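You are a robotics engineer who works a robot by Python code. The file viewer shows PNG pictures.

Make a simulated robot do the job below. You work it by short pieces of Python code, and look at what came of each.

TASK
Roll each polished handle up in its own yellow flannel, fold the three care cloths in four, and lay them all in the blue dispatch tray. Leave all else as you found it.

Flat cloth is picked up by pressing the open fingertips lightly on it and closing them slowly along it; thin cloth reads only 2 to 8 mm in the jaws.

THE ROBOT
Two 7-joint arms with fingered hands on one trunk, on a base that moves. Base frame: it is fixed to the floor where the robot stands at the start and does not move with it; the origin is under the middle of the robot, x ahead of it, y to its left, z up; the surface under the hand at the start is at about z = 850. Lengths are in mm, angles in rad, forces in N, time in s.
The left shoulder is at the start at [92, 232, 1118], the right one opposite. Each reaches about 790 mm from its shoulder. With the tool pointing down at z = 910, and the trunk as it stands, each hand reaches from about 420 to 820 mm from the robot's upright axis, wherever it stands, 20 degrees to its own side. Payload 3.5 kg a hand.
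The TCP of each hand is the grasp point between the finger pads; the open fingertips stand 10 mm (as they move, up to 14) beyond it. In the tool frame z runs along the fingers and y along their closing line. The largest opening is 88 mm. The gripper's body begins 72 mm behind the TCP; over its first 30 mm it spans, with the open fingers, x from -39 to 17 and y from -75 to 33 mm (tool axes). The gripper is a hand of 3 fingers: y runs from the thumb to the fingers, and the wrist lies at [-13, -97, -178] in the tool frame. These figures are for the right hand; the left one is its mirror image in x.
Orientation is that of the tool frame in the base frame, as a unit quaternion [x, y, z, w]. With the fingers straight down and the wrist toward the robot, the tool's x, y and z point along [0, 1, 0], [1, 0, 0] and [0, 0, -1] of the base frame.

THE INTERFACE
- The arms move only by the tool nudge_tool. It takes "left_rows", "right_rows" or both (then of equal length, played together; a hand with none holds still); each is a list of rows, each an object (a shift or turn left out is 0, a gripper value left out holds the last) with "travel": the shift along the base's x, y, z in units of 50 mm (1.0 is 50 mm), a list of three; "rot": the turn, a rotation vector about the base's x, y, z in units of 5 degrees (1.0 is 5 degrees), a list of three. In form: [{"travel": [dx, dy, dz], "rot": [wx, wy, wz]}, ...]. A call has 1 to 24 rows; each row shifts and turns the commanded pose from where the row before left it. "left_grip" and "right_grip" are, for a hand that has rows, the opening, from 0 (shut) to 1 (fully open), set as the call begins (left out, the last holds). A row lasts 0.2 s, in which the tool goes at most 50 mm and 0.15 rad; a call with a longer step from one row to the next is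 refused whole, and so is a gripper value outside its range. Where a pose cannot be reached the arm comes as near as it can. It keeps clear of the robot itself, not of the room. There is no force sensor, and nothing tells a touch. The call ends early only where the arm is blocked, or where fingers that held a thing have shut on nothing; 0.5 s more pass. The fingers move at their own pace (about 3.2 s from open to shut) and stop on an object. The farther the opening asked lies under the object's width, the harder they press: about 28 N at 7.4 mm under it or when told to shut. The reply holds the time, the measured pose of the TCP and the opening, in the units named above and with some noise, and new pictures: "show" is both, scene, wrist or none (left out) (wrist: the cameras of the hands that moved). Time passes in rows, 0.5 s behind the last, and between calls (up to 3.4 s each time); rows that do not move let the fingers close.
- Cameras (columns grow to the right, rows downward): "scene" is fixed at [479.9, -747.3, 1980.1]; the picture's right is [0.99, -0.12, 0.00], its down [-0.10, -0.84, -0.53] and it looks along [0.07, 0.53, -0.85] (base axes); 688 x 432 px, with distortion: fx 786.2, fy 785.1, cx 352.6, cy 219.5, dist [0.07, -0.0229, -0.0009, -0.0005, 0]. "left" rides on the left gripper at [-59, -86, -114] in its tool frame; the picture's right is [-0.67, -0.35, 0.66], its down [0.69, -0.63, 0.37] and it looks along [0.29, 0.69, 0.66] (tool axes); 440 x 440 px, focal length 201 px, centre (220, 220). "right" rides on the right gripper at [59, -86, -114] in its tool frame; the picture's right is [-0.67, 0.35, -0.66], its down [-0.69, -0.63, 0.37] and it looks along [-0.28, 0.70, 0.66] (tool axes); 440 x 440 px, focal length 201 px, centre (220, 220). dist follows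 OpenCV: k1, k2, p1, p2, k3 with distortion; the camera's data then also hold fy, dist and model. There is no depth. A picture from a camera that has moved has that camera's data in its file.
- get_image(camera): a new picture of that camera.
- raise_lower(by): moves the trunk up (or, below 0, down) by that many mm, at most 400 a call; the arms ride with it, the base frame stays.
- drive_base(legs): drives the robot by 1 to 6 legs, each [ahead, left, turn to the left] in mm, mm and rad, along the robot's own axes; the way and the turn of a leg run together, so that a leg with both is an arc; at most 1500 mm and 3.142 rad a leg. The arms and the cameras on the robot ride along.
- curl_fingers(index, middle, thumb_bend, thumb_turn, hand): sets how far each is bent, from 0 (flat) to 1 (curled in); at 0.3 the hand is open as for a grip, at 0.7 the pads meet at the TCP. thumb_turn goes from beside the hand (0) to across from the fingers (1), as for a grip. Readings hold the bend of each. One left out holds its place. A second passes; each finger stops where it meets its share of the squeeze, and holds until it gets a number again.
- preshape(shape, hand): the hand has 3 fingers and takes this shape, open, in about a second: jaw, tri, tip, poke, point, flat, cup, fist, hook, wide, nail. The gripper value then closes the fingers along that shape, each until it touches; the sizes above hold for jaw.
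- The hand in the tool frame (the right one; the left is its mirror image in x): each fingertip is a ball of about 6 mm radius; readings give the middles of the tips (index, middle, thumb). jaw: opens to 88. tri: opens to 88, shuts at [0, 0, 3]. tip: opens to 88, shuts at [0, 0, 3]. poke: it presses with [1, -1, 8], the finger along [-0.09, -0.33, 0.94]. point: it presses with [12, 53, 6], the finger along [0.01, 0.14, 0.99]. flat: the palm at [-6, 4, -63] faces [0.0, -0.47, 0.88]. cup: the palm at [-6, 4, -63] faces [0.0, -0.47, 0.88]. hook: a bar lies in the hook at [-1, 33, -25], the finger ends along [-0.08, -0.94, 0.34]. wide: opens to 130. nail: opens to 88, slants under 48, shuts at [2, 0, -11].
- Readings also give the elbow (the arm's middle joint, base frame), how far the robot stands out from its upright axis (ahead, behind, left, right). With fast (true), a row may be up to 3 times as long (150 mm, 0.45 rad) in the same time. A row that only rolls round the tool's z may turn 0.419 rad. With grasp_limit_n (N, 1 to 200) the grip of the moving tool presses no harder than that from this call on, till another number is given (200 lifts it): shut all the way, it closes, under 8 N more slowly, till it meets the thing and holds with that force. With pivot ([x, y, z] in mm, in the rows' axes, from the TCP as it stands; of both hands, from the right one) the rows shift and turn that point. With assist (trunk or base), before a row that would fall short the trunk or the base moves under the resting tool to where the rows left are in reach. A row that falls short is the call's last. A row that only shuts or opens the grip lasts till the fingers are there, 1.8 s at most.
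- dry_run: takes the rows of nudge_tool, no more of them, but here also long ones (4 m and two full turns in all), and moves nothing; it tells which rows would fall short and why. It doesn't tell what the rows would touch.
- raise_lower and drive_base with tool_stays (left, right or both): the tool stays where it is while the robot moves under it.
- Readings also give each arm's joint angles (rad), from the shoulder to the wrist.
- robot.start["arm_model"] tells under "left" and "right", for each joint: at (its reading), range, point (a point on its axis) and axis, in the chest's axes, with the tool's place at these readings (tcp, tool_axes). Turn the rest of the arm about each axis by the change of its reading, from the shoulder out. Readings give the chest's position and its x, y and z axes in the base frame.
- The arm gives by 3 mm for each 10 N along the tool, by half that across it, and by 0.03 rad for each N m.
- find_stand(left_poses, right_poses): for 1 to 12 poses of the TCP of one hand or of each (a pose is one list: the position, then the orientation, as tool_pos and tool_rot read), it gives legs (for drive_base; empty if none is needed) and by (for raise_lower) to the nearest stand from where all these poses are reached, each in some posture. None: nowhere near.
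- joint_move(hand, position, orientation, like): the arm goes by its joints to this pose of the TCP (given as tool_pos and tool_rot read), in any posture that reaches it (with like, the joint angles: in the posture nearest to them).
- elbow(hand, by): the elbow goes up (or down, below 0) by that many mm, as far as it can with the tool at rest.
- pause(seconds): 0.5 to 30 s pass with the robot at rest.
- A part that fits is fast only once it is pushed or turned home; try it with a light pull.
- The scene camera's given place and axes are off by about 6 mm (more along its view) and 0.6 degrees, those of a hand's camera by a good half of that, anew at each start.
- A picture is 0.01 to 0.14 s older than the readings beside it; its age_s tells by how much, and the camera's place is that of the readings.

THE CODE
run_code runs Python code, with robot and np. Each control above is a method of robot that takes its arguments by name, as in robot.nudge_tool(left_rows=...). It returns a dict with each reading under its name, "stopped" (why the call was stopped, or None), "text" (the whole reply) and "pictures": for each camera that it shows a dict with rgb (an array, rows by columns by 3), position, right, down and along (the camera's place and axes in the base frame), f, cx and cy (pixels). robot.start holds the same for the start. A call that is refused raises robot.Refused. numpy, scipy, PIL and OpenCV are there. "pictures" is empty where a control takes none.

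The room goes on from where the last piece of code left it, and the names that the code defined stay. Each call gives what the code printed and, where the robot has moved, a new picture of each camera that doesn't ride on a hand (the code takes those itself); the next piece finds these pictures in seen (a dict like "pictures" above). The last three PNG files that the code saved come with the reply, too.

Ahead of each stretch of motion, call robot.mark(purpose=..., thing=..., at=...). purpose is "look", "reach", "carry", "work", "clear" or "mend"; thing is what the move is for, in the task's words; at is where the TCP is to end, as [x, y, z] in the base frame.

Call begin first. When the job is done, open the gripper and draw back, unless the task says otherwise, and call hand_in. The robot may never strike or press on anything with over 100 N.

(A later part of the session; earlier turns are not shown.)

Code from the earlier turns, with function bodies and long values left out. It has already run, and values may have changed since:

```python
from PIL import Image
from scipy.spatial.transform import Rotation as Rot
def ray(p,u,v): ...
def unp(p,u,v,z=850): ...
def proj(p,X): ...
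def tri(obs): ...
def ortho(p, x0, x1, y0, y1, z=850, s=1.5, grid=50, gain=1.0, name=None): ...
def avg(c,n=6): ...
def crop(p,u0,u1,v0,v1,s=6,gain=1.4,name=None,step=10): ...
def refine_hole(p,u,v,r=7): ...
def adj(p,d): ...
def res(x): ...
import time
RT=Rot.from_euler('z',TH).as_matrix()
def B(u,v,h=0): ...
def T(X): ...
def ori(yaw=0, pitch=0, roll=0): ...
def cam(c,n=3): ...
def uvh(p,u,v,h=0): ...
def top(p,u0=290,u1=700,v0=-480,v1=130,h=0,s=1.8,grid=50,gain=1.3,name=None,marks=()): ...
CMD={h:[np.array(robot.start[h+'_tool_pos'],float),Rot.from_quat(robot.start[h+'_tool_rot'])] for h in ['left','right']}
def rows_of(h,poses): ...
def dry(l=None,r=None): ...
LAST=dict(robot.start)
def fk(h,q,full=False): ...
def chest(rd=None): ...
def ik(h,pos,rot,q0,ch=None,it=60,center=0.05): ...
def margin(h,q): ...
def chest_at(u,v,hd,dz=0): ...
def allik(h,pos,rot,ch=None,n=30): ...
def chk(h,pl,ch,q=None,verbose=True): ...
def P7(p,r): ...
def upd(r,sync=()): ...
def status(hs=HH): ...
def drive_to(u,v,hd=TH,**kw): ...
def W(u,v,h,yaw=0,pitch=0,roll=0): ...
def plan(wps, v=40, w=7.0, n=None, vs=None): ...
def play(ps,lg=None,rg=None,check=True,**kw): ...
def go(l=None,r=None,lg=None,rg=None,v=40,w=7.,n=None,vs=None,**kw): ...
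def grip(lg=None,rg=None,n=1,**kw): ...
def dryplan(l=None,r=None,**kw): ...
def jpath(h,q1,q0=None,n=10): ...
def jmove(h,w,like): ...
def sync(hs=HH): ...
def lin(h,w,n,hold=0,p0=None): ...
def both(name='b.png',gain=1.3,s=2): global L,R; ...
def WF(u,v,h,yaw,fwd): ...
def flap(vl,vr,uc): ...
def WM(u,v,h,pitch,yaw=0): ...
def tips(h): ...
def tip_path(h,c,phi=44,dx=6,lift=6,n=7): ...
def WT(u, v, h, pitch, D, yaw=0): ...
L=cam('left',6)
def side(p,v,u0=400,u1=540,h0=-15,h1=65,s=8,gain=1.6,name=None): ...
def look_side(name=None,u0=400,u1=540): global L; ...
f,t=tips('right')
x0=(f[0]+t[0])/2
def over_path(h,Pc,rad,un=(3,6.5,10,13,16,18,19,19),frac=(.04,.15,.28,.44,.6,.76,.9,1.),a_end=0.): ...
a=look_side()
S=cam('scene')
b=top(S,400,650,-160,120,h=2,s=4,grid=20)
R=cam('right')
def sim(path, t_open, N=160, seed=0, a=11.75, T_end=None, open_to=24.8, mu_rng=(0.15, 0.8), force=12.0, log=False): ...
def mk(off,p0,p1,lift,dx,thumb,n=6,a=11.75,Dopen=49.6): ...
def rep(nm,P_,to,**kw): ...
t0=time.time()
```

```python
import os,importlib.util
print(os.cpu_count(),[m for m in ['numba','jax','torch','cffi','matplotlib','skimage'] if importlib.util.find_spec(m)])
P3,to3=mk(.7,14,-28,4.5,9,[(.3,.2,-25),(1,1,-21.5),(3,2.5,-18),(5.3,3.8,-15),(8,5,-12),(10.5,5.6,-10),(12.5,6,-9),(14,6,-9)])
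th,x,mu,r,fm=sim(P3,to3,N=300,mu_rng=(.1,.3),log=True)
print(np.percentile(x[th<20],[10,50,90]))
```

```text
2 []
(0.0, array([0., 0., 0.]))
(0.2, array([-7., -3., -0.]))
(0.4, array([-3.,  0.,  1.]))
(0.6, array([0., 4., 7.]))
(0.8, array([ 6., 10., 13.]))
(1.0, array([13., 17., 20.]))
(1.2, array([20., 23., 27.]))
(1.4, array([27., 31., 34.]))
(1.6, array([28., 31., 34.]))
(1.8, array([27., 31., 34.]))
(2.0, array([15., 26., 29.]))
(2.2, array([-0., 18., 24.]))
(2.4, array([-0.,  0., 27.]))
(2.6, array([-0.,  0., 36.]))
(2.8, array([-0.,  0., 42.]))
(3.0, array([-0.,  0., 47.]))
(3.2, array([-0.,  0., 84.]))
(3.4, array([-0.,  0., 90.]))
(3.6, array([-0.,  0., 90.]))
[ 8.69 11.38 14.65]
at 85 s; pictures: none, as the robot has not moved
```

```python
def simv(PP,t_open,pr,dt=3e-4,force=12.,open_to=24.8):
    # PP: (N,rows,3)
    mu,r,m,ez,dl,aa,spring=[np.float32(pr[k]) for k in ('mu','r','m','ez','dl','aa','spring')];N=len(mu);I=m*70;b=aa-r;PP=np.float32(PP)
    Z=lambda *s:np.zeros(s,np.float32)
    x=Z(N);z=aa.copy();th=Z(N);vx=Z(N);vz=Z(N);w=Z(N);k=3.;p0=np.radians(PP[:,0,2]);y0=(aa+6)/np.cos(p0);sg=np.float32([[-1],[1]])
    bx=sg*y0*np.cos(p0)+PP[:,0,0];bz=PP[:,0,1]+ez+sg*y0*np.sin(p0);bvx=Z(2,N);bvz=Z(2,N);s1=Z(2,N);s2=Z(3,N);kc=20.;mb=.03;drag=Z(N)
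    SX=np.float32([[1],[-1],[1]]);SZ=np.float32([[-1],[-1],[1]]);fl=np.float32([[6],[8.5]]);nr=PP.shape[1]
    for it in range(int(((nr-1)*.2+.3)/dt)):
        t=it*dt
        if it%10==0:
            f=min(t/.2,nr-1.0001);i=int(f);f-=i;q=PP[:,i]*(1-f)+PP[:,i+1]*f;p=np.radians(q[:,2])
            y=np.minimum(y0-force/k*min(1,t/.15)+np.maximum(0,t-t_open-dl)*13.7,open_to)
            gx=q[:,0]+sg*y*np.cos(p);gz=q[:,1]+ez+sg*y*np.sin(p);drag=np.maximum(drag,10-gz[1]+ez)
        c,s=np.cos(th),np.sin(th)
        dx,dz=bx-x,bz-z;lx=c*dx-s*dz;lz=s*dx+c*dz
        qx,qz=lx-np.minimum(np.maximum(lx,-b),b),lz-np.minimum(np.maximum(lz,-b),b);d=np.sqrt(qx*qx+qz*qz)+1e-6;nx=(c*qx+s*qz)/d;nz=(c*qz-s*qx)/d
        pen=r+6-d;rx,rz=dx-6*nx,dz-6*nz;rvx=bvx-(vx+w*rz);rvz=bvz-(vz-w*rx)
        fn=np.maximum(0,kc*pen-.01*(rvx*nx+rvz*nz))*(pen>0);vt=rvx*nz-rvz*nx;l=mu*fn
        s1=np.minimum(np.maximum(s1+kc*dt*vt,-l),l);ft=np.minimum(np.maximum(s1+.005*vt,-l),l)
        fx=ft*nz-fn*nx;fz=-fn*nz-ft*nx;Fx=fx.sum(0);Fz=fz.sum(0)-m*9.81;Tq=(rz*fx-rx*fz).sum(0)-spring*m*69*(th>.05)
        bvx+=dt*1000/mb*(k*(gx-bx)-.02*bvx-fx);bvz+=dt*1000/mb*(k*(gz-bz)-.02*bvz-fz+kc*np.maximum(0,fl-bz))
        rx=(c*SX+s*SZ)*b;rz=(c*SZ-s*SX)*b-r;pen=-(z+rz);vt=vx+w*rz
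        fn=np.maximum(0,kc*pen-.02*(vz-w*rx))*(pen>0);l=mu*fn
        s2=np.minimum(np.maximum(s2+kc*dt*vt,-l),l);ft=-np.minimum(np.maximum(s2+.004*vt,-l),l)
        vx+=dt*1000*(Fx+ft.sum(0))/m;vz+=dt*1000*(Fz+fn.sum(0))/m;w+=dt*1000*(Tq+(rz*ft-rx*fn).sum(0))/I;x+=vx*dt;z+=vz*dt;th+=w*dt;bx+=bvx*dt;bz+=bvz*dt
    return np.degrees(th),x,drag
def prior(n,g):
    return dict(mu=np.exp(g.uniform(np.log(.12),np.log(.6),n)),r=g.uniform(2.5,5.5,n),m=g.uniform(.06,.45,n),ez=g.uniform(-1.3,1.3,n),dl=g.uniform(-.15,.25,n),aa=11.75+g.uniform(-.5,.5,n),spring=g.uniform(0,.3,n))
def build(v):
    off,p0,p1,lift=v[:4];kn=np.array(v[4:]).reshape(-1,3);tk=[0,1,2,3,5,7]
    kn=np.vstack([[0,0,0],kn]);th=[(np.interp(i,tk,kn[:,0]),np.interp(i,tk,kn[:,1]),p1+np.interp(i,tk,kn[:,2])) for i in range(1,8)]
    P_,to=mk(off,p0,p1,lift,9,th,n=3);del P_[-8];return P_,to-.2
g=np.random.default_rng(1)
mean=np.array([3.5,0,-50,8, .5,-1,0, 1.5,-2.5,3, 3.5,-4,11, 9,-5.5,25, 14,-5,36.]);sd=np.array([1.2,3,5,2, 1,1,2, 1.5,1.5,3, 2,2,4, 2.5,2,5, 2.5,2,5.])
def cem(mean,sd,its,K=70,M=36):
    for it in range(its):
        V=mean+sd*g.standard_normal((K,len(mean)));V[0]=mean;V[:,2]=np.maximum(V[:,2],-62)
        PP=np.repeat(np.array([build(v)[0] for v in V]),M,0);pr={k:np.tile(v,K) for k,v in prior(M,g).items()}
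        th,x,drag=simv(PP,build(mean)[1],pr);ok=(np.abs(th-90)<25).reshape(K,M).mean(1);dr=drag.reshape(K,M).mean(1)
        sc=ok-.06*dr;el=np.argsort(-sc)[:12];print(it,'mean ok %.2f drag %.1f'%(ok[0],dr[0]),'best',ok[el[:3]],dr[el[:3]])
        mean=V[el].mean(0);sd=.5*sd+.5*V[el].std(0)+.03
    return mean,sd
t0=time.time();mean,sd=cem(mean,sd,6);print(mean,sd,time.time()-t0)
```

```text
0 mean ok 0.53 drag 5.9 best [0.72 0.97 0.94] [1.8  6.84 8.13]
1 mean ok 0.78 drag 4.4 best [0.81 0.94 0.94] [0.2  3.6  3.79]
2 mean ok 0.92 drag 3.9 best [0.92 0.97 0.78] [1.82 3.1  0.24]
3 mean ok 0.97 drag 2.4 best [0.97 0.97 0.97] [0.52 0.9  1.13]
4 mean ok 0.94 drag 0.7 best [0.97 1.   0.94] [0.42 0.98 0.07]
5 mean ok 0.97 drag 0.1 best [1. 1. 1.] [0.   0.08 0.1 ]
[  5.17   5.7  -40.39   5.74   1.04   0.2    0.     1.    -0.59   6.02   4.73  -3.32  18.78   8.32  -2.26  22.41  14.95  -7.63  36.91] [0.74 1.74 1.51 0.64 0.6  0.81 1.09 1.1  0.91 1.41 1.04 1.36 2.82 2.62 2.11 4.04 1.43 1.56 4.54] 12.900573968887329
at 85 s; pictures: none, as the robot has not moved
```

```python
def prior(n,g):
    return dict(mu=np.exp(g.uniform(np.log(.1),np.log(.8),n)),r=g.uniform(2.,6.,n),m=g.uniform(.05,.45,n),ez=g.uniform(-2,2,n),dl=g.uniform(-.2,.3,n),aa=11.75+g.uniform(-.7,.7,n),spring=g.uniform(0,.5,n))
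t0=time.time();mean,sd=cem(mean,sd*1.2+.2,12,K=80,M=80);print(mean,sd,time.time()-t0)
Pm,to=build(mean);print(np.array(Pm))
pr=prior(2000,g);th,x,dr=simv(np.repeat(np.array([Pm]),2000,0),to,pr);ok=np.abs(th-90)<25;print(ok.mean(),np.percentile(x[ok],[5,50,95]))
for k in pr:
    e=np.percentile(pr[k],[0,25,50,75,100]);print(k,e,[round(ok[(pr[k]>=a)&(pr[k]<=b)].mean(),2) for a,b in zip(e[:-1],e[1:])])
sim(Pm,to,N=200,mu_rng=(.1,.4),log=True);
```

```text
0 mean ok 0.76 drag 0.2 best [0.78 0.76 0.75] [0.28 0.19 0.22]
1 mean ok 0.80 drag 0.5 best [0.85 0.81 0.8 ] [0.92 0.43 0.46]
2 mean ok 0.78 drag 0.3 best [0.85 0.84 0.85] [0.54 0.5  0.76]
3 mean ok 0.79 drag 0.3 best [0.86 0.86 0.82] [0.14 0.58 0.  ]
4 mean ok 0.82 drag 0.1 best [0.85 0.84 0.84] [0.11 0.02 0.03]
5 mean ok 0.85 drag 0.0 best [0.91 0.89 0.9 ] [0.48 0.1  0.39]
6 mean ok 0.91 drag 0.0 best [0.91 0.91 0.91] [0.   0.02 0.03]
7 mean ok 0.90 drag 0.0 best [0.94 0.93 0.93] [0.06 0.   0.02]
8 mean ok 0.88 drag 0.0 best [0.91 0.91 0.9 ] [0.13 0.14 0.  ]
9 mean ok 0.82 drag 0.0 best [0.9  0.89 0.88] [0.05 0.   0.02]
10 mean ok 0.90 drag 0.0 best [0.91 0.91 0.91] [0. 0. 0.]
11 mean ok 0.89 drag 0.0 best [0.93 0.91 0.91] [0.   0.01 0.1 ]
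[  9.43  10.95 -36.61   3.74   1.36   0.46  -0.37   1.55  -0.69   6.67   4.86  -4.02  16.33   7.04  -0.95  23.4   12.65  -8.38  36.59] [0.37 1.03 1.07 0.31 0.61 0.61 1.06 0.86 0.41 0.92 1.06 1.2  1.28 1.86 1.95 1.19 1.11 1.54 3.41] 40.53074932098389
[[  0.    21.18  10.95]
 [  0.    21.18  10.95]
 [  5.58  22.69  -4.9 ]
 [ 10.96  23.01 -20.75]
 [ 15.96  21.85 -36.61]
 [ 15.96  21.85 -36.61]
 [ 17.25  22.22 -36.98]
 [ 19.92  22.16 -29.94]
 [ 27.18  20.8  -20.27]
 [ 31.33  22.83 -16.74]
 [ 32.9   25.82 -13.2 ]
 [ 36.19  24.92  -6.61]
 [ 39.16  24.05  -0.02]]
0.8965 [ 7.64 13.23 20.75]
mu [0.1  0.17 0.28 0.48 0.8 ] [np.float64(0.71), np.float64(0.91), np.float64(0.97), np.float64(0.99)]
r [2.   3.03 3.99 4.94 5.99] [np.float64(0.87), np.float64(0.95), np.float64(0.91), np.float64(0.85)]
m [0.05 0.15 0.25 0.35 0.45] [np.float64(0.97), np.float64(0.91), np.float64(0.9), np.float64(0.81)]
ez [-2.   -1.    0.02  1.03  2.  ] [np.float64(0.92), np.float64(0.91), np.float64(0.93), np.float64(0.82)]
dl [-0.2  -0.07  0.05  0.19  0.3 ] [np.float64(0.9), np.float64(0.9), np.float64(0.9), np.float64(0.9)]
aa [11.05 11.39 11.76 12.12 12.45] [np.float64(0.86), np.float64(0.92), np.float64(0.91), np.float64(0.89)]
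spring [0.   0.12 0.25 0.38 0.5 ] [np.float64(0.92), np.float64(0.9), np.float64(0.9), np.float64(0.87)]
(0.0, array([0., 0., 0.]))
(0.2, array([0., 1., 2.]))
(0.4, array([15., 17., 19.]))
(0.6, array([33., 42., 67.]))
(0.8, array([66., 79., 90.]))
(1.0, array([69., 90., 90.]))
(1.2, array([84., 90., 90.]))
(1.4, array([90., 90., 90.]))
(1.6, array([90., 90., 91.]))
(1.8, array([90., 90., 90.]))
(2.0, array([90., 90., 90.]))
(2.2, array([90., 91., 91.]))
(2.4, array([92., 92., 93.]))
(2.6, array([92., 92., 93.]))
at 85 s; pictures: none, as the robot has not moved
```

```python
def simb(G,pr,dt=3e-4,rowt=.2,log=False):
    # G: (N,rows,2 balls,2) commanded ball centres
    mu,r,m,ez,ex,aa,spring,k=[np.float32(pr[k]) for k in ('mu','r','m','ez','ex','aa','spring','k')];N=len(mu);I=m*70;b=aa-r;G=np.float32(G)
    Z=lambda *s:np.zeros(s,np.float32)
    x=Z(N);z=aa.copy();th=Z(N);vx=Z(N);vz=Z(N);w=Z(N)
    bx=G[:,0,:,0].T+ex;bz=G[:,0,:,1].T+ez;bvx=Z(2,N);bvz=Z(2,N);s1=Z(2,N);s2=Z(3,N);kc=20.;mb=.03;fmax=Z(N);slip=Z(N)
    SX=np.float32([[1],[-1],[1]]);SZ=np.float32([[-1],[-1],[1]]);nr=G.shape[1]
    for it in range(int(((nr-1)*rowt+.2)/dt)):
        t=it*dt
        if it%10==0:
            f=min(t/rowt,nr-1.0001);i=int(f);f-=i;q=G[:,i]*(1-f)+G[:,i+1]*f;gx=q[:,:,0].T+ex;gz=q[:,:,1].T+ez
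        c,s=np.cos(th),np.sin(th)
        dx,dz=bx-x,bz-z;lx=c*dx-s*dz;lz=s*dx+c*dz
        qx,qz=lx-np.minimum(np.maximum(lx,-b),b),lz-np.minimum(np.maximum(lz,-b),b);d=np.sqrt(qx*qx+qz*qz)+1e-6;nx=(c*qx+s*qz)/d;nz=(c*qz-s*qx)/d
        pen=r+6-d;rx,rz=dx-6*nx,dz-6*nz;rvx=bvx-(vx+w*rz);rvz=bvz-(vz-w*rx)
        fn=np.maximum(0,kc*pen-.01*(rvx*nx+rvz*nz))*(pen>0);vt=rvx*nz-rvz*nx;l=mu*fn
        s1=np.minimum(np.maximum(s1+kc*dt*vt,-l),l);ft=np.minimum(np.maximum(s1+.005*vt,-l),l)
        fx=ft*nz-fn*nx;fz=-fn*nz-ft*nx;Fx=fx.sum(0);Fz=fz.sum(0)-m*9.81;Tq=(rz*fx-rx*fz).sum(0)-spring*m*69*(th>.05)
        if it%10==0: fmax=np.maximum(fmax,-fz.sum(0))
        bvx+=dt*1000/mb*(k*(gx-bx)-.02*bvx-fx);bvz+=dt*1000/mb*(k*(gz-bz)-.02*bvz-fz)
        rx=(c*SX+s*SZ)*b;rz=(c*SZ-s*SX)*b-r;pen=-(z+rz);vt=vx+w*rz
        fn=np.maximum(0,kc*pen-.02*(vz-w*rx))*(pen>0);l=mu*fn
        s2=np.minimum(np.maximum(s2+kc*dt*vt,-l),l);ft=-np.minimum(np.maximum(s2+.004*vt,-l),l)
        vx+=dt*1000*(Fx+ft.sum(0))/m;vz+=dt*1000*(Fz+fn.sum(0))/m;w+=dt*1000*(Tq+(rz*ft-rx*fn).sum(0))/I;x+=vx*dt;z+=vz*dt;th+=w*dt;bx+=bvx*dt;bz+=bvz*dt
        if log and it%int(rowt/dt)==0: print(round(t,1),np.percentile(np.degrees(th),[10,50,90]).round(),np.percentile(x,[10,50,90]).round(),np.median(-fz.sum(0)).round())
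    return np.degrees(th),x,fmax
def vroll(v,a=11.75,PHI=68,n=8,rr=4.25):
    xt,zt,xf,zf,bx1,bx2,bz1,bz2,bz3=v;B0=np.array([[xt,zt],[xf,zf]]);b=a-rr;G=[]
    G.append(B0+[-5,a+9]);G.append(B0+[-3,a+3.5])
    for s in np.linspace(0,1,n+1):
        ph=np.radians(PHI*s);c_,s_=np.cos(ph),np.sin(ph)
        C=np.array([b+rr*ph+2**.5*b*np.sin(ph-np.pi/4),rr+2**.5*b*np.cos(ph-np.pi/4)])
        C+=[np.interp(s,[0,.4,1],[0,bx1,bx2]),np.interp(s,[0,.25,.6,1],[0,bz1,bz2,bz3])]
        G.append(C+B0@np.array([[c_,-s_],[s_,c_]]))
    G.append(G[-1]+[3,8])
    return np.array(G)
def prior2(n,g):
    return dict(mu=np.exp(g.uniform(np.log(.12),np.log(.8),n)),r=g.uniform(2.,6.,n),m=g.uniform(.05,.45,n),ez=g.uniform(-1.7,1.7,n),ex=g.uniform(-2.5,2.5,n),aa=11.75+g.uniform(-.7,.7,n),spring=g.uniform(0,.4,n),k=g.uniform(1.2,3,n))
def cem2(mean,sd,its,K=60,M=90):
    for it in range(its):
        V=mean+sd*g.standard_normal((K,len(mean)));V[0]=mean;Gs=np.array([vroll(v) for v in V])
        pr={k:np.tile(v,K) for k,v in prior2(M,g).items()}
        th,x,fm=simb(np.repeat(Gs,M,0),pr,rowt=.15);ok=(np.abs(th-90)<20).reshape(K,M).mean(1);fm=fm.reshape(K,M).mean(1);dx=np.abs(x-21).reshape(K,M).mean(1)
        sc=ok-.008*np.maximum(0,fm-10)-.05*np.maximum(0,11-Gs[:,:,1,1].min(1))-.008*dx;el=np.argsort(-sc)[:10];print(it,'ok %.2f f %.0f dx %.1f'%(ok[0],fm[0],dx[0]),ok[el[:3]])
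        mean=V[el].mean(0);sd=.6*sd+.4*V[el].std(0)+.03
    return mean,sd
t0=time.time();m2,s2=cem2(np.array([-17,4,8,15,0,0,0,0,0.]),np.array([1.5,2,2.5,1.5,2,2,1,1,1.]),12);print(m2,s2,time.time()-t0)
G=vroll(m2);print(G.reshape(len(G),4));d=G[:,1]-G[:,0];print(np.hypot(*d.T)[0],np.degrees(np.arctan2(d[:,1],d[:,0])))
pr=prior2(2000,g);th,x,fm=simb(np.repeat(G[None],2000,0),pr,log=True);ok=np.abs(th-90)<20;print(ok.mean())
for k in pr:
    e=np.percentile(pr[k],[0,25,50,75,100]);print(k,e,np.array([ok[(pr[k]>=a)&(pr[k]<=b)].mean() for a,b in zip(e[:-1],e[1:])]))
```

```text
0 ok 0.93 f 6 dx 7.1 [1. 1. 1.]
1 ok 0.99 f 9 dx 6.4 [0.99 0.99 1.  ]
2 ok 0.99 f 10 dx 6.0 [0.99 0.99 0.99]
3 ok 1.00 f 10 dx 4.7 [1. 1. 1.]
4 ok 0.99 f 10 dx 2.7 [0.99 1.   0.99]
5 ok 1.00 f 10 dx 2.3 [1. 1. 1.]
6 ok 1.00 f 11 dx 2.3 [1. 1. 1.]
7 ok 0.97 f 10 dx 1.9 [1.   0.99 0.99]
8 ok 1.00 f 12 dx 1.6 [1. 1. 1.]
9 ok 1.00 f 10 dx 1.4 [1. 1. 1.]
10 ok 1.00 f 10 dx 1.7 [1. 1. 1.]
11 ok 0.99 f 9 dx 1.5 [1. 1. 1.]
[-14.8   -2.09   6.83  14.7   -0.64   5.11  -1.23  -0.    -0.04] [0.49 0.8  0.53 0.34 1.19 0.7  0.43 0.44 0.63] 51.942471742630005
[[-19.8   18.66   1.83  35.45]
 [-17.8   13.16   3.83  29.95]
 [-14.8    9.66   6.83  26.45]
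 [-13.33  12.28  10.55  25.69]
 [-11.38  14.71  14.21  24.44]
 [ -9.01  17.94  17.74  23.78]
 [ -5.12  20.85  22.2   22.68]
 [ -0.62  23.3   26.67  21.07]
 [  4.16  24.97  30.83  18.73]
 [  9.16  26.18  34.61  16.07]
 [ 14.31  26.91  37.98  13.15]
 [ 17.31  34.91  40.98  21.15]]
27.383044749633374 [ 37.83  37.83  37.83  29.33  20.83  12.33   3.83  -4.67 -13.17 -21.67 -30.17 -30.17]
0.0 [0. 0. 0.] [0. 0. 0.] 0.0
0.2 [0. 0. 0.] [0. 0. 1.] 0.0
0.4 [1. 1. 4.] [0. 2. 4.] 6.0
0.6 [ 1.  8. 13.] [2. 3. 6.] 7.0
0.8 [ 3. 17. 23.] [4. 6. 8.] 9.0
1.0 [11. 26. 33.] [ 6.  8. 10.] 9.0
1.2 [22. 38. 45.] [ 9. 11. 13.] 9.0
1.4 [38. 51. 58.] [12. 14. 16.] 8.0
1.6 [55. 64. 72.] [15. 17. 19.] 8.0
1.8 [72. 79. 86.] [17. 20. 22.] 6.0
2.0 [88. 90. 91.] [19. 21. 23.] 5.0
2.2 [90. 90. 90.] [19. 21. 23.] 0.0
2.4 [90. 90. 90.] [19. 21. 23.] 0.0
0.9925
mu [0.12 0.2  0.32 0.51 0.8 ] [0.97 1.   1.   1.  ]
r [2.   2.96 3.92 5.   6.  ] [1.   0.99 0.99 0.99]
m [0.05 0.15 0.25 0.35 0.45] [1.   1.   1.   0.97]
ez [-1.7  -0.8   0.05  0.85  1.7 ] [0.99 1.   0.99 0.98]
ex [-2.5  -1.34  0.01  1.29  2.49] [0.99 0.99 0.99 1.  ]
aa [11.05 11.4  11.74 12.1  12.45] [0.98 0.99 1.   1.  ]
spring [0.  0.1 0.2 0.3 0.4] [1.   0.99 0.99 0.99]
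k [1.2  1.66 2.1  2.58 3.  ] [0.98 0.99 1.   1.  ]
at 85 s; pictures: none, as the robot has not moved
```

```python
def cem3(mean,sd,its,pmax,K=60,M=90):
    for it in range(its):
        V=mean+sd*g.standard_normal((K,len(mean)));V[0]=mean
        V[:,1]=np.maximum(V[:,1],V[:,3]-(V[:,2]-V[:,0])*np.tan(np.radians(pmax)));Gs=np.array([vroll(v) for v in V])
        pr={k:np.tile(v,K) for k,v in prior2(M,g).items()};pr['ex']*=1.4
        th,x,fm=simb(np.repeat(Gs,M,0),pr,rowt=.15);ok=(np.abs(th-90)<20).reshape(K,M).mean(1);fm=fm.reshape(K,M).mean(1);dx=np.abs(x-21).reshape(K,M).mean(1)
        sc=ok-.008*np.maximum(0,fm-10)-.05*np.maximum(0,12-Gs[:,:,1,1].min(1))-.005*dx;el=np.argsort(-sc)[:10];print(it,'ok %.2f f %.0f dx %.1f'%(ok[0],fm[0],dx[0]),ok[el[:3]])
        mean=V[el].mean(0);sd=.6*sd+.4*V[el].std(0)+.03
    return mean,sd
m3,s3=cem3(np.array([-15.5,2.5,7.5,14.7,-.5,4,-1,0,0.]),np.array([1,1.5,1.5,1,1.5,1.5,.8,.8,.8]),9,28);print(m3)
G=vroll(m3);d=G[:,1]-G[:,0];print(G.reshape(len(G),4),np.hypot(*d.T)[0],np.degrees(np.arctan2(d[:,1],d[:,0])))
pr=prior2(2000,g);pr['ex']*=1.4;th,x,fm=simb(np.repeat(G[None],2000,0),pr);ok=np.abs(th-90)<20;print(ok.mean())
for k in ['mu','ez','ex']:
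    e=np.percentile(pr[k],[0,25,50,75,100]);print(k,e,np.array([ok[(pr[k]>=a)&(pr[k]<=b)].mean() for a,b in zip(e[:-1],e[1:])]))
for p0 in [28,38]:
    dryplan(r=[WM(450,-24,36,p0),WM(452,-24,20,p0),WM(480,-24,20,p0-68)])
    chk('left',[(452,-24,22,0,p0),(480,-24,22,0,p0-68)],chest(),np.array([1.2,0.96,-1.02,2.12,1.27,-1.8,1.9]))
    chk('right',[(430,-286,22,0,p0),(452,-286,22,0,p0),(480,-286,22,0,p0-68)],chest(),np.array([1.2,0.96,-1.02,2.12,1.27,-1.8,1.9]))
```

```text
0 ok 0.98 f 9 dx 3.4 [0.98 0.98 0.98]
1 ok 0.98 f 10 dx 4.6 [0.99 0.99 0.98]
2 ok 0.99 f 11 dx 4.1 [1. 1. 1.]
3 ok 1.00 f 10 dx 3.5 [1. 1. 1.]
4 ok 0.99 f 10 dx 3.2 [0.99 0.99 0.99]
5 ok 0.99 f 9 dx 2.6 [0.99 0.99 0.99]
6 ok 1.00 f 9 dx 1.9 [1. 1. 1.]
7 ok 0.98 f 10 dx 2.4 [0.99 0.99 0.98]
8 ok 0.99 f 10 dx 2.1 [0.99 0.99 0.99]
[-15.52   2.7    8.44  14.95   0.23   9.46  -1.22  -0.2    1.39]
[[-20.52  23.45   3.44  35.7 ]
 [-18.52  17.95   5.44  30.2 ]
 [-15.52  14.45   8.44  26.7 ]
 [-13.06  17.13  12.45  25.71]
 [-10.13  19.52  16.37  24.23]
 [ -6.78  22.51  20.12  23.26]
 [ -1.59  25.09  25.12  21.85]
 [  4.26  27.23  30.2   20.07]
 [ 10.33  28.96  34.93  18.05]
 [ 16.55  30.16  39.27  15.73]
 [ 22.83  30.81  43.17  13.18]
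 [ 25.83  38.81  46.17  21.18]] 26.912361040977707 [ 27.08  27.08  27.08  18.58  10.08   1.58  -6.92 -15.42 -23.92 -32.42 -40.92 -40.92]
0.99
mu [0.12 0.19 0.32 0.5  0.8 ] [0.96 1.   1.   1.  ]
ez [-1.7  -0.85 -0.04  0.82  1.7 ] [1.   1.   0.99 0.98]
ex [-3.49 -1.56  0.07  1.83  3.5 ] [0.99 0.98 0.99 1.  ]
19 rows: ['every row is in reach', 'right fingertips at the last pose, as now bent (base frame): [[491.0, 92.0, 853.0], [495.0, 78.0, 854.0], [456.0, 79.0, 886.0]]']
   left (452, -24, 22, 0, 28) [ 0.51  0.71 -0.89  2.21  0.18 -1.64  1.72] e 0 0.00 [173. 251.  93.] m 0.30
   left (480, -24, 22, 0, -40) [ 1.26  0.71 -1.11  1.39  1.96 -1.88  1.51] e 0 0.00 [322. 196. 242.] m 0.90
   right (430, -286, 22, 0, 28) [ 0.46  0.71 -0.9   2.26  0.15 -1.66  1.72] e 0 0.00 [ 152. -561.   90.] m 0.25
   right (452, -286, 22, 0, 28) [ 0.37  0.57 -0.72  2.19  0.11 -1.53  1.47] e 0 0.00 [ 131. -532.   61.] m 0.32
   right (480, -286, 22, 0, -40) [ 1.23  0.68 -1.06  1.36  1.94 -1.93  1.5 ] e 0 0.00 [ 315. -499.  235.] m 0.92
21 rows: ['every row is in reach', 'right fingertips at the last pose, as now bent (base frame): [[494.0, 92.0, 856.0], [497.0, 79.0, 857.0], [453.0, 78.0, 882.0]]']
   left (452, -24, 22, 0, 38) [ 0.43  0.7  -0.93  2.18 -0.15 -1.52  1.77] e 0 0.00 [151. 251.  82.] m 0.33
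   left (480, -24, 22, 0, -30) [ 1.17  0.76 -1.03  1.58  1.74 -1.85  1.59] e 0 0.00 [308. 215. 227.] m 0.93
   right (430, -286, 22, 0, 38) [ 0.4   0.7  -0.95  2.23 -0.18 -1.53  1.77] e 0 0.00 [ 131. -562.   81.] m 0.28
   right (452, -286, 22, 0, 38) [ 0.3   0.57 -0.77  2.16 -0.22 -1.35  1.53] e 0 0.00 [ 108. -534.   55.] m 0.35
   right (480, -286, 22, 0, -30) [ 1.13  0.71 -0.96  1.56  1.72 -1.91  1.57] e 0 0.00 [ 299. -518.  215.] m 0.95
at 85 s; pictures: scene
```

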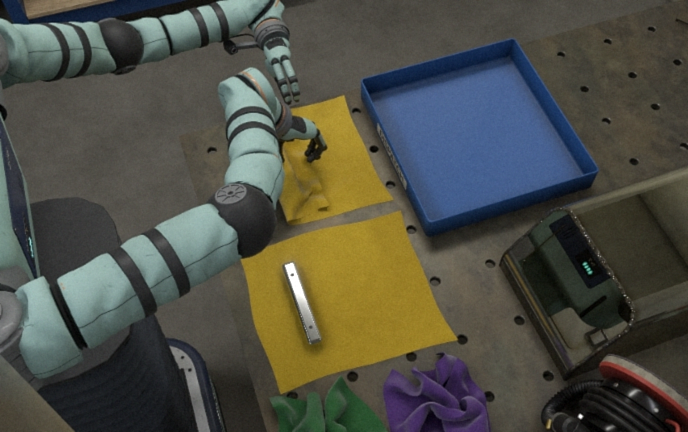

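```python
VV=np.array([-15.2,.3,7.6,14.8,0,5.5,-1.2,-.1,.5])
def vposes(x0,v,a=11.75,yaw=0,vv=None,PHI=68,n=8,dh=0):
    vv=np.array(VV if vv is None else vv,float);e=a-11.75;vv=vv+np.array([-e,0,.6*e,e,0,0,0,0,0])
    G=vroll(vv,a=a,PHI=PHI,n=n,rr=4.25+e);d=G[:,1]-G[:,0];M=G.mean(1);p=np.degrees(np.arctan2(d[:,1],d[:,0]))
    c,s=np.cos(np.radians(yaw)),np.sin(np.radians(yaw))
    return [WM(x0+m[0]*c,v+m[0]*s,m[1]+dh,q,yaw) for m,q in zip(M,p)],np.hypot(*d[0])
sync(['right'])
ps,D=vposes(455,-22);print(D)
robot.mark(purpose='work',thing='roll the handle up in the yellow flannel',at=ps[-2][0].tolist())
go(r=[WM(470,-23,40,5),WM(449,-22,39,27),ps[0],ps[1],ps[2]],rg=D-12.7,vs=[12,12,8,5,4],w=7.5)
status(['right']);a=look_side()
play({'right':ps[3:-1]})
status(['right']);b=look_side()
Image.fromarray(np.vstack([a,b])).save('a.png')
R=cam('right');Image.fromarray(R['rgb']).resize((880,880),Image.LANCZOS).save('b.png')
S=cam('scene');top(S,400,650,-160,120,h=2,s=4,grid=20,name='c.png');
```

```text
27.02017764560403
right uvh [449.  -22.   22.5] err [-0.6 -0.   0.7] rot err [0.1 0.3 0.1] gap 14.6 bend [0.63, 0.64, 0.63, 1.0] 
     tips [[461.7, -16.3, 27.8], [462.3, -30.6, 26.6], [437.8, -22.1, 12.6]] q [1.567, 0.01, -1.772, 1.525, 0.96, -2.068, 2.812]
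right uvh [485.3 -21.4  24.9] err [0.8 0.6 1.6] rot err [ 0.1  0.4 -0.5] gap 13.3 bend [0.63, 0.64, 0.64, 1.0] 
     tips [[495.0, -15.7, 15.1], [494.1, -30.0, 14.1], [471.9, -21.5, 31.3]] q [1.637, -0.19, -1.243, 0.342, 1.92, -1.684, 1.353]
at 89 s; pictures: scene, a.png, b.png, c.png
```

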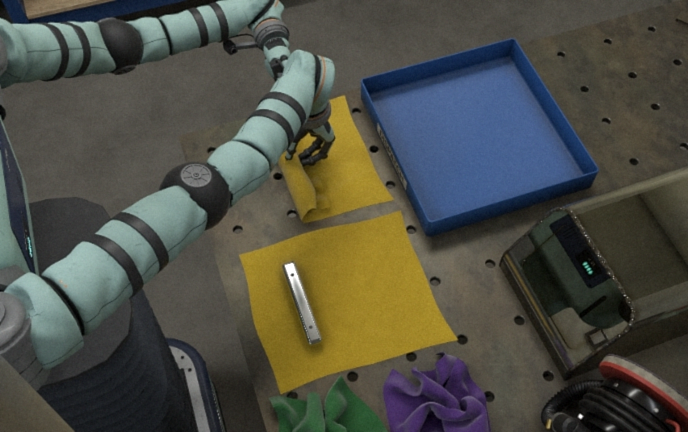

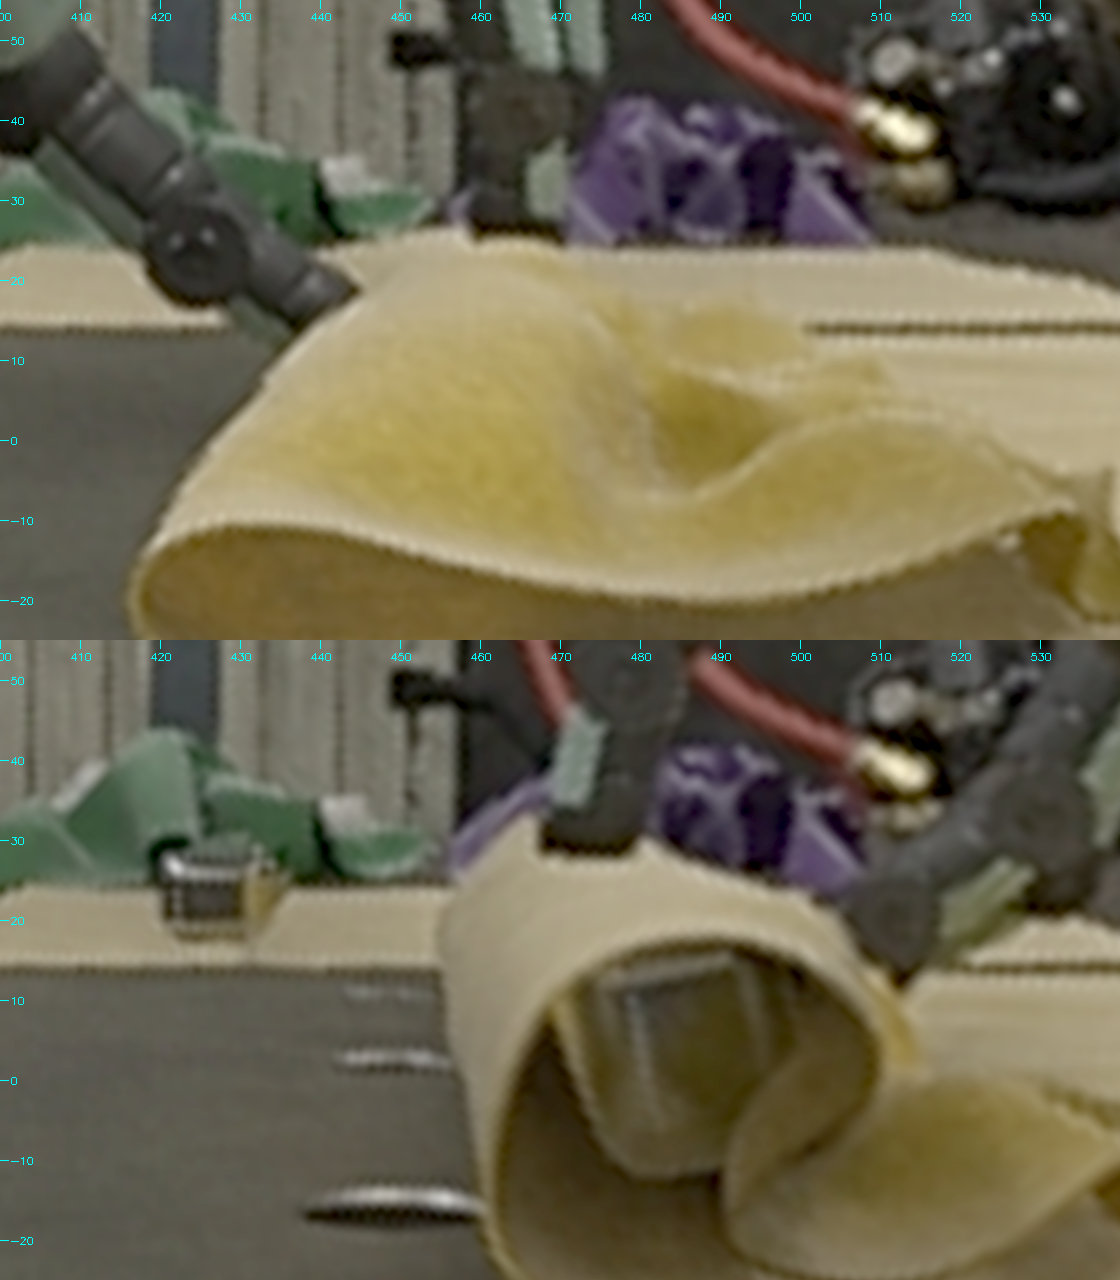

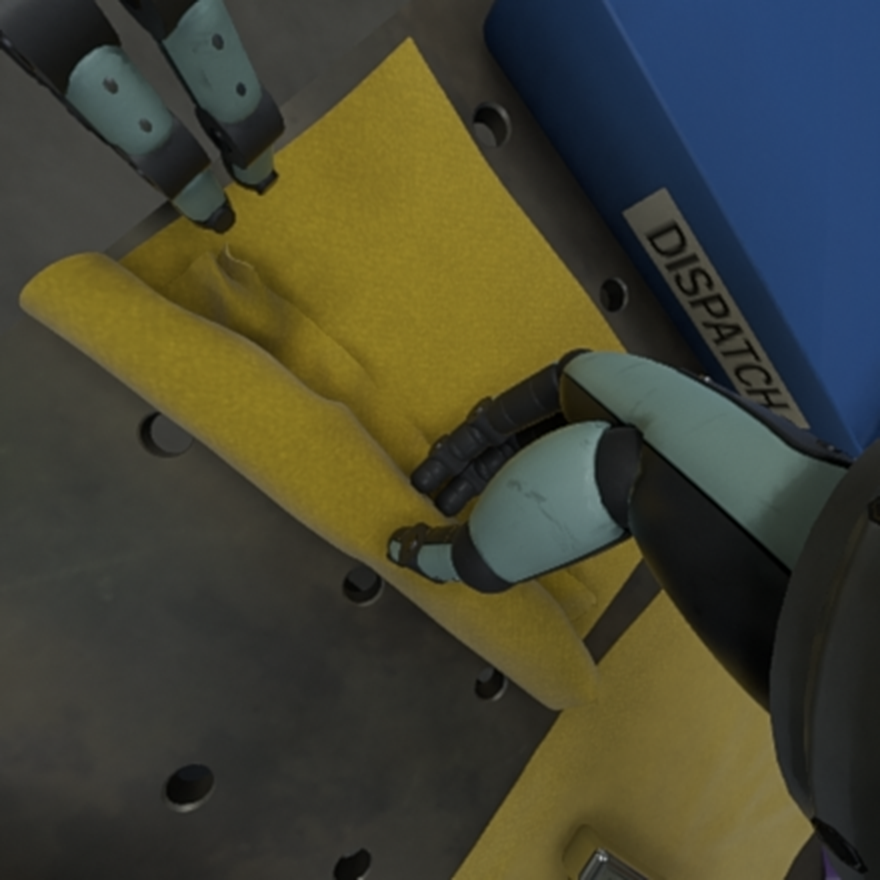

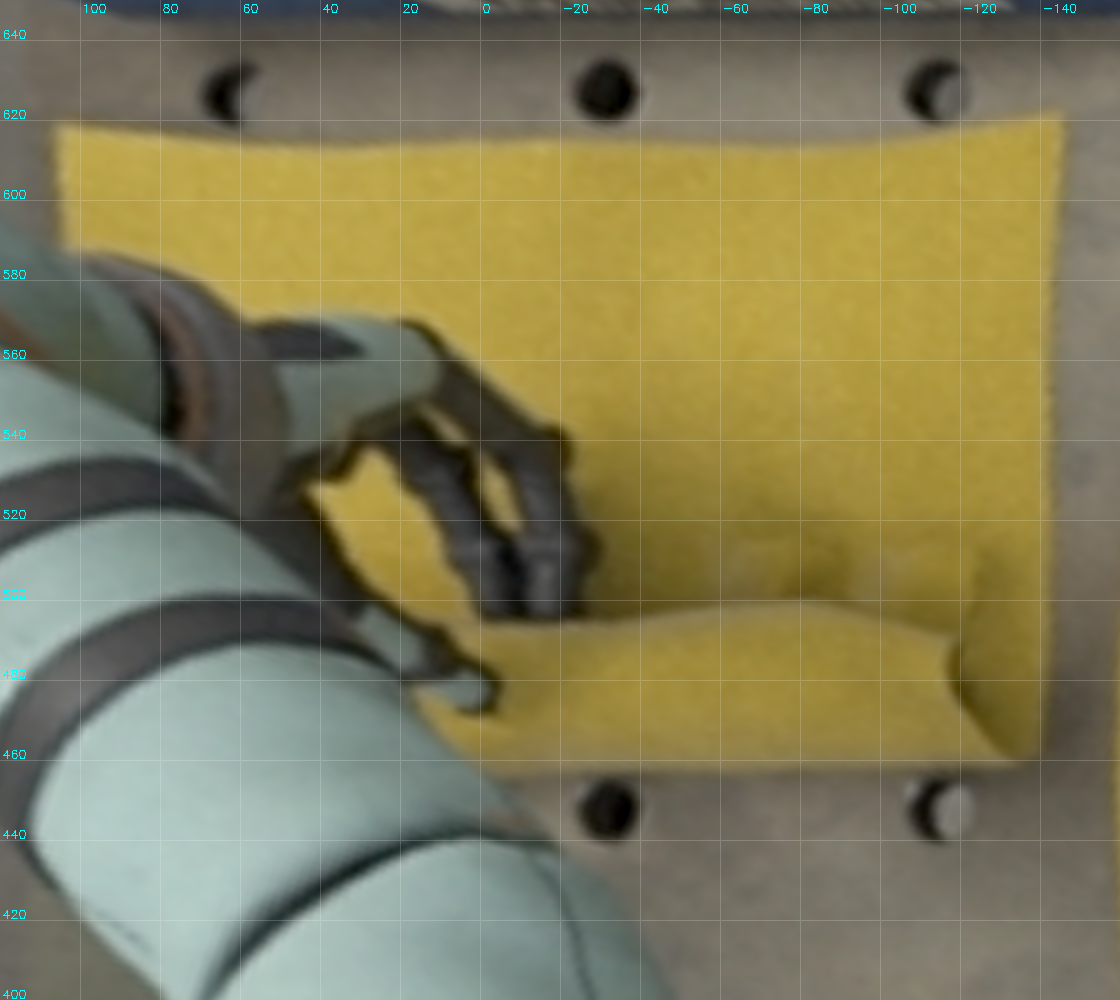

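```python
dryplan(r=[WM(485,-22,21,-38),WM(487,-24,34,-34),WM(450,-90,75,-10,20)])
go(r=[WM(485,-22,20.5,-37)],n=2)
robot.mark(purpose='reach',thing='near edge of the second yellow flannel',at=B(352,-340,9).tolist())
go(r=[WM(486,-24,35,-32),WM(455,-90,75,-8,10),W(400,-260,80,20)],vs=[8,30,40])
status(['right'])
L=cam('left',4);side(L,55,420,540,-15,50,name='a.png')
S=cam('scene');top(S,300,650,-460,120,h=2,s=2.4,grid=20,name='c.png');
```

```text
7 rows: ['every row is in reach', 'right fingertips at the last pose, as now bent (base frame): [[467.0, 23.0, 923.0], [474.0, 11.0, 923.0], [447.0, 4.0, 928.0]]']
right uvh [ 397.2 -260.9   80.4] err [-2.8 -0.9  0.4] rot err [ 0.6 -1.3 -0.2] gap 14.2 bend [0.63, 0.63, 0.64, 1.0] 
     tips [[408.1, -250.9, 78.4], [413.3, -264.0, 77.8], [383.4, -265.8, 78.0]] q [1.478, 1.091, -1.515, 2.363, 1.086, -1.379, 1.874]
at 93 s; pictures: scene, a.png, c.png
```

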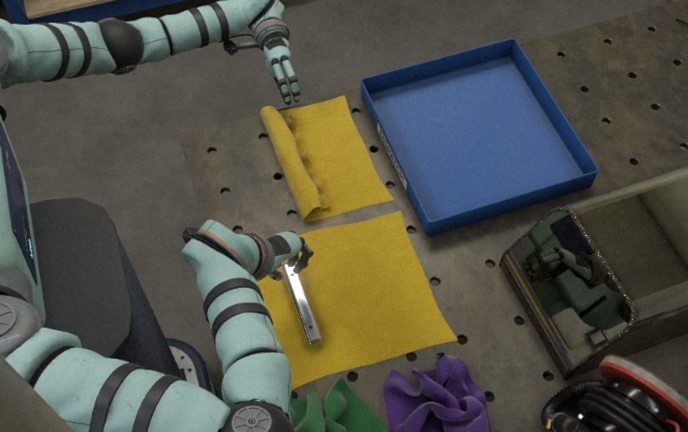

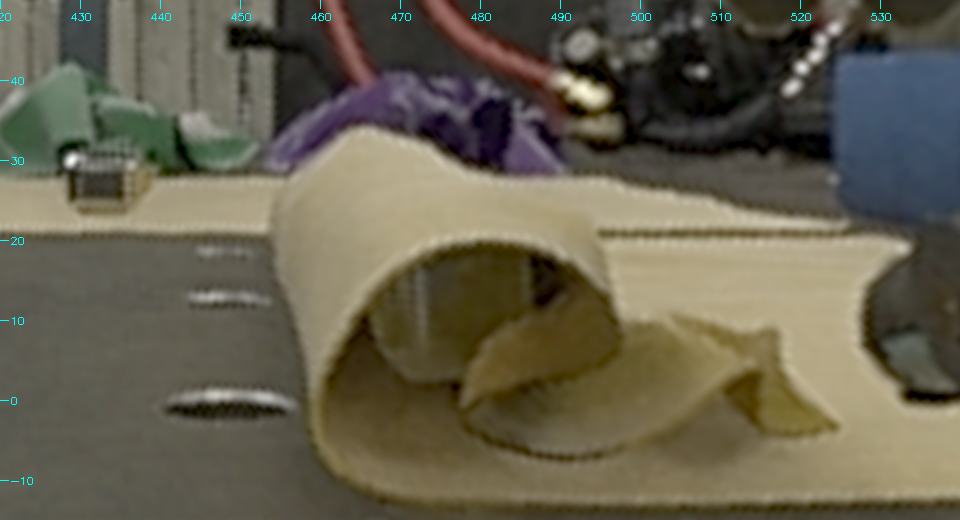

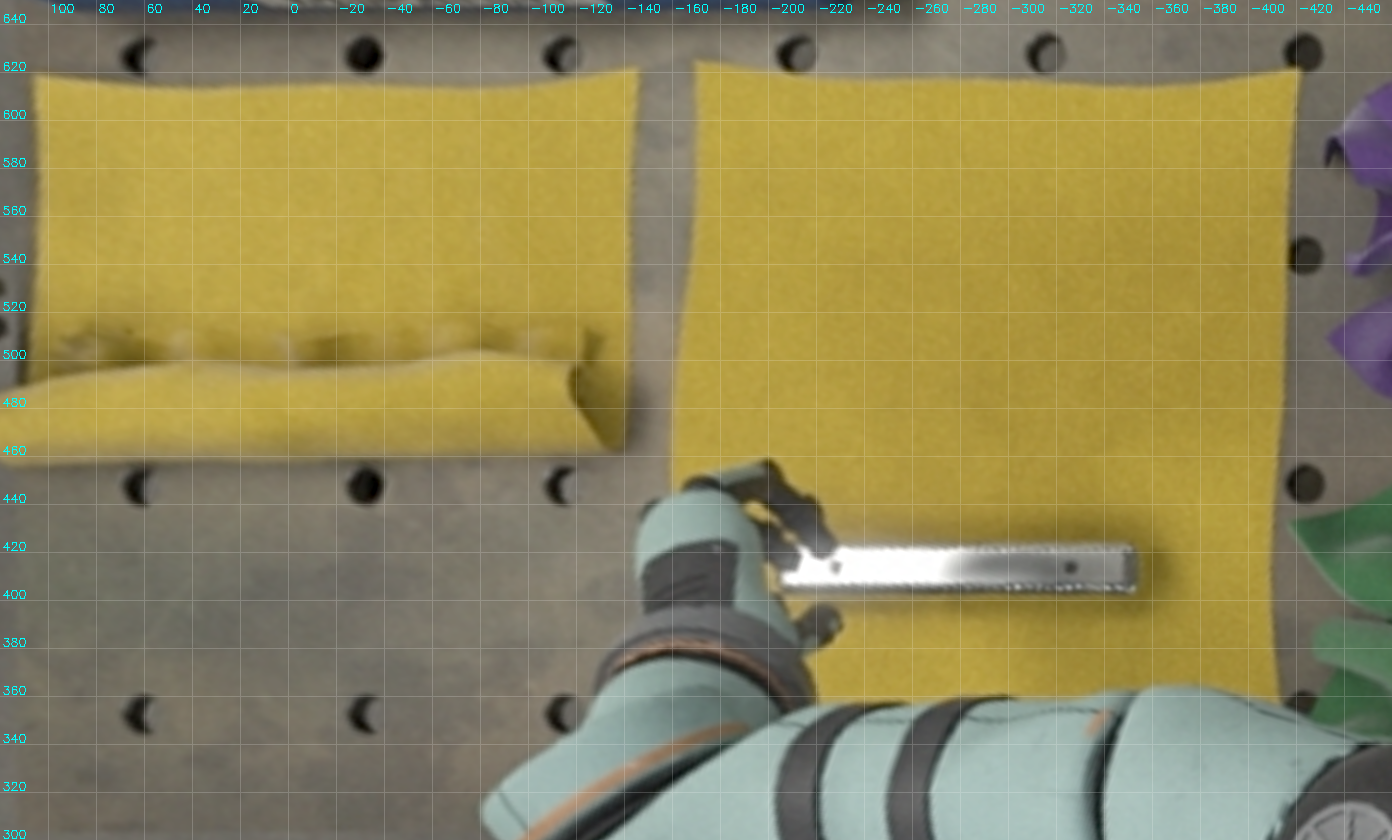

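```python
sync()
l=[W(490,80,75,-84,32),W(400,-110,80,-78,6),W(354,-200,30,-78,1)];r=[W(385,-290,80,35),W(360,-355,60,68),W(350,-374,30,78,1)]
go(l=l,r=r,lg=40,rg=40,vs=[25,42,25],w=7.5)
status()
R=cam('right');L=cam('left')
a=top(R,300,440,-440,-140,h=2,s=3.2,grid=20,gain=1.5);b=top(L,300,440,-440,-140,h=2,s=3.2,grid=20,gain=1.5)
Image.fromarray(np.vstack([a,b])).save('a.png')
```

```text
left uvh [ 353.1 -200.2   30.2] err [-0.9 -0.2  0.2] rot err [-0.3 -0.2  0.2] gap 38.4 bend [0.52, 0.52, 0.55, 1.0] 
     tips [[353.5, -226.6, 27.4], [367.4, -223.7, 27.9], [347.9, -175.1, 28.0]] q [0.761, 0.389, -0.777, 2.014, 1.367, -1.642, 0.415]
right uvh [ 349.7 -373.6   29.5] err [-0.3  0.4 -0.5] rot err [ 0.3  0.3 -0.1] gap 38.2 bend [0.52, 0.52, 0.54, 1.0] 
     tips [[350.2, -347.7, 27.6], [363.9, -349.8, 26.0], [343.6, -398.9, 26.7]] q [1.354, 1.506, -1.682, 2.173, 2.065, -0.543, -0.651]
at 97 s; pictures: scene, a.png
```

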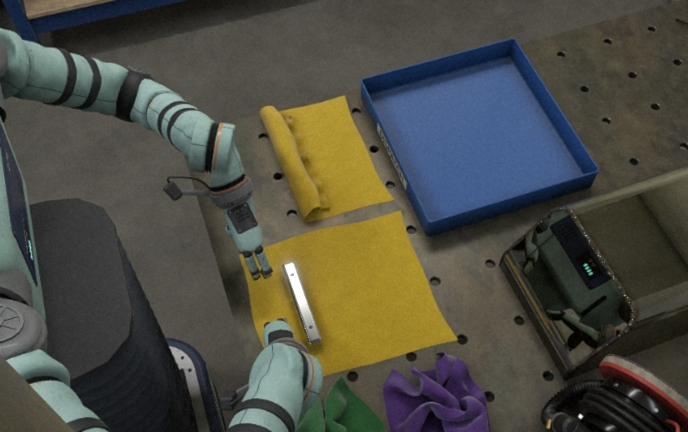

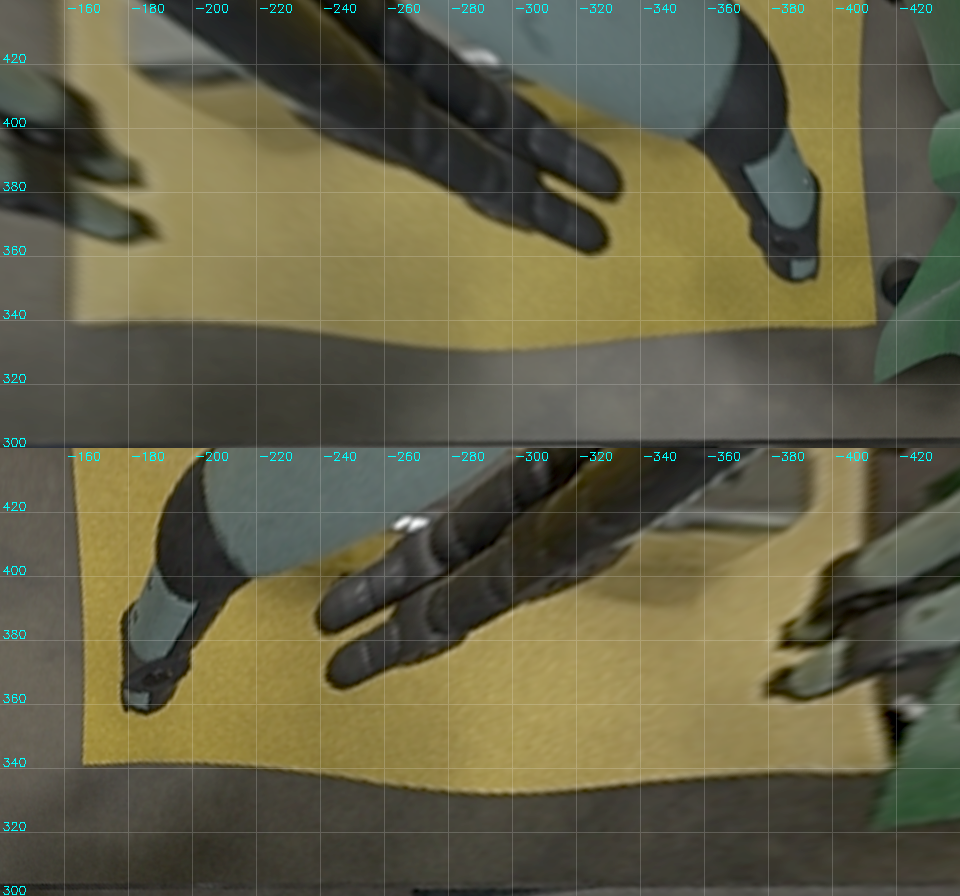

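```python
def along(w,d,dh=0):
    return (w[0]+w[1].apply([0,d,0])*[1,1,0]+[0,0,dh],w[1])
wl=W(356,-203,8.3,-78,0.5);wr=W(352,-374,8.5,78,0.5)
go(l=[wl],r=[wr],v=7)
status()
robot.mark(purpose='work',thing='second yellow flannel: flap over the handle',at=B(448,-358,24).tolist())
play({'left':lin('left',along(wl,15),7,2),'right':lin('right',along(wr,15),7,2)},lg=0,rg=0,grasp_limit_n=15)
go(l=[WF(368,-217,38,-78,6)],r=[WF(365,-359,38,78,6)],v=10)
status()
both()
```

```text
left uvh [ 355.5 -202.9    9.9] err [-0.5  0.1  1.6] rot err [ 0.  -0.1  0.2] gap 38.8 bend [0.52, 0.52, 0.54, 1.0] 
     tips [[355.8, -229.2, 6.7], [369.7, -226.3, 7.2], [350.6, -175.9, 7.4]] q [0.73, 0.363, -0.787, 1.96, 1.323, -1.618, 0.36]
right uvh [ 351.7 -373.3    9.6] err [-0.3  0.7  1.1] rot err [-0.2  0.  -0.1] gap 39.4 bend [0.52, 0.52, 0.53, 1.0] 
     tips [[352.3, -347.5, 7.3], [365.6, -349.9, 6.8], [346.2, -399.9, 7.0]] q [1.328, 1.459, -1.703, 2.136, 1.997, -0.511, -0.632]
left uvh [ 367.5 -216.5   37.9] err [-0.5  0.5 -0.1] rot err [-0.1  0.1  0.1] gap 0.0 bend [0.71, 0.72, 0.7, 1.0] 
     tips [[361.2, -217.2, 36.8], [377.8, -214.1, 33.3], [366.0, -208.6, 35.1]] q [0.862, 0.342, -0.766, 1.861, 1.511, -1.674, 0.436]
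right uvh [ 364.6 -358.6   37.4] err [-0.4  0.4 -0.6] rot err [-0.1  0.  -0.1] gap 0.0 bend [0.71, 0.71, 0.7, 1.0] 
     tips [[357.8, -357.1, 35.3], [371.0, -359.3, 31.8], [363.0, -365.5, 34.4]] q [1.407, 1.41, -1.658, 2.077, 2.192, -0.693, -0.56]
at 102 s; pictures: scene, b.png
```

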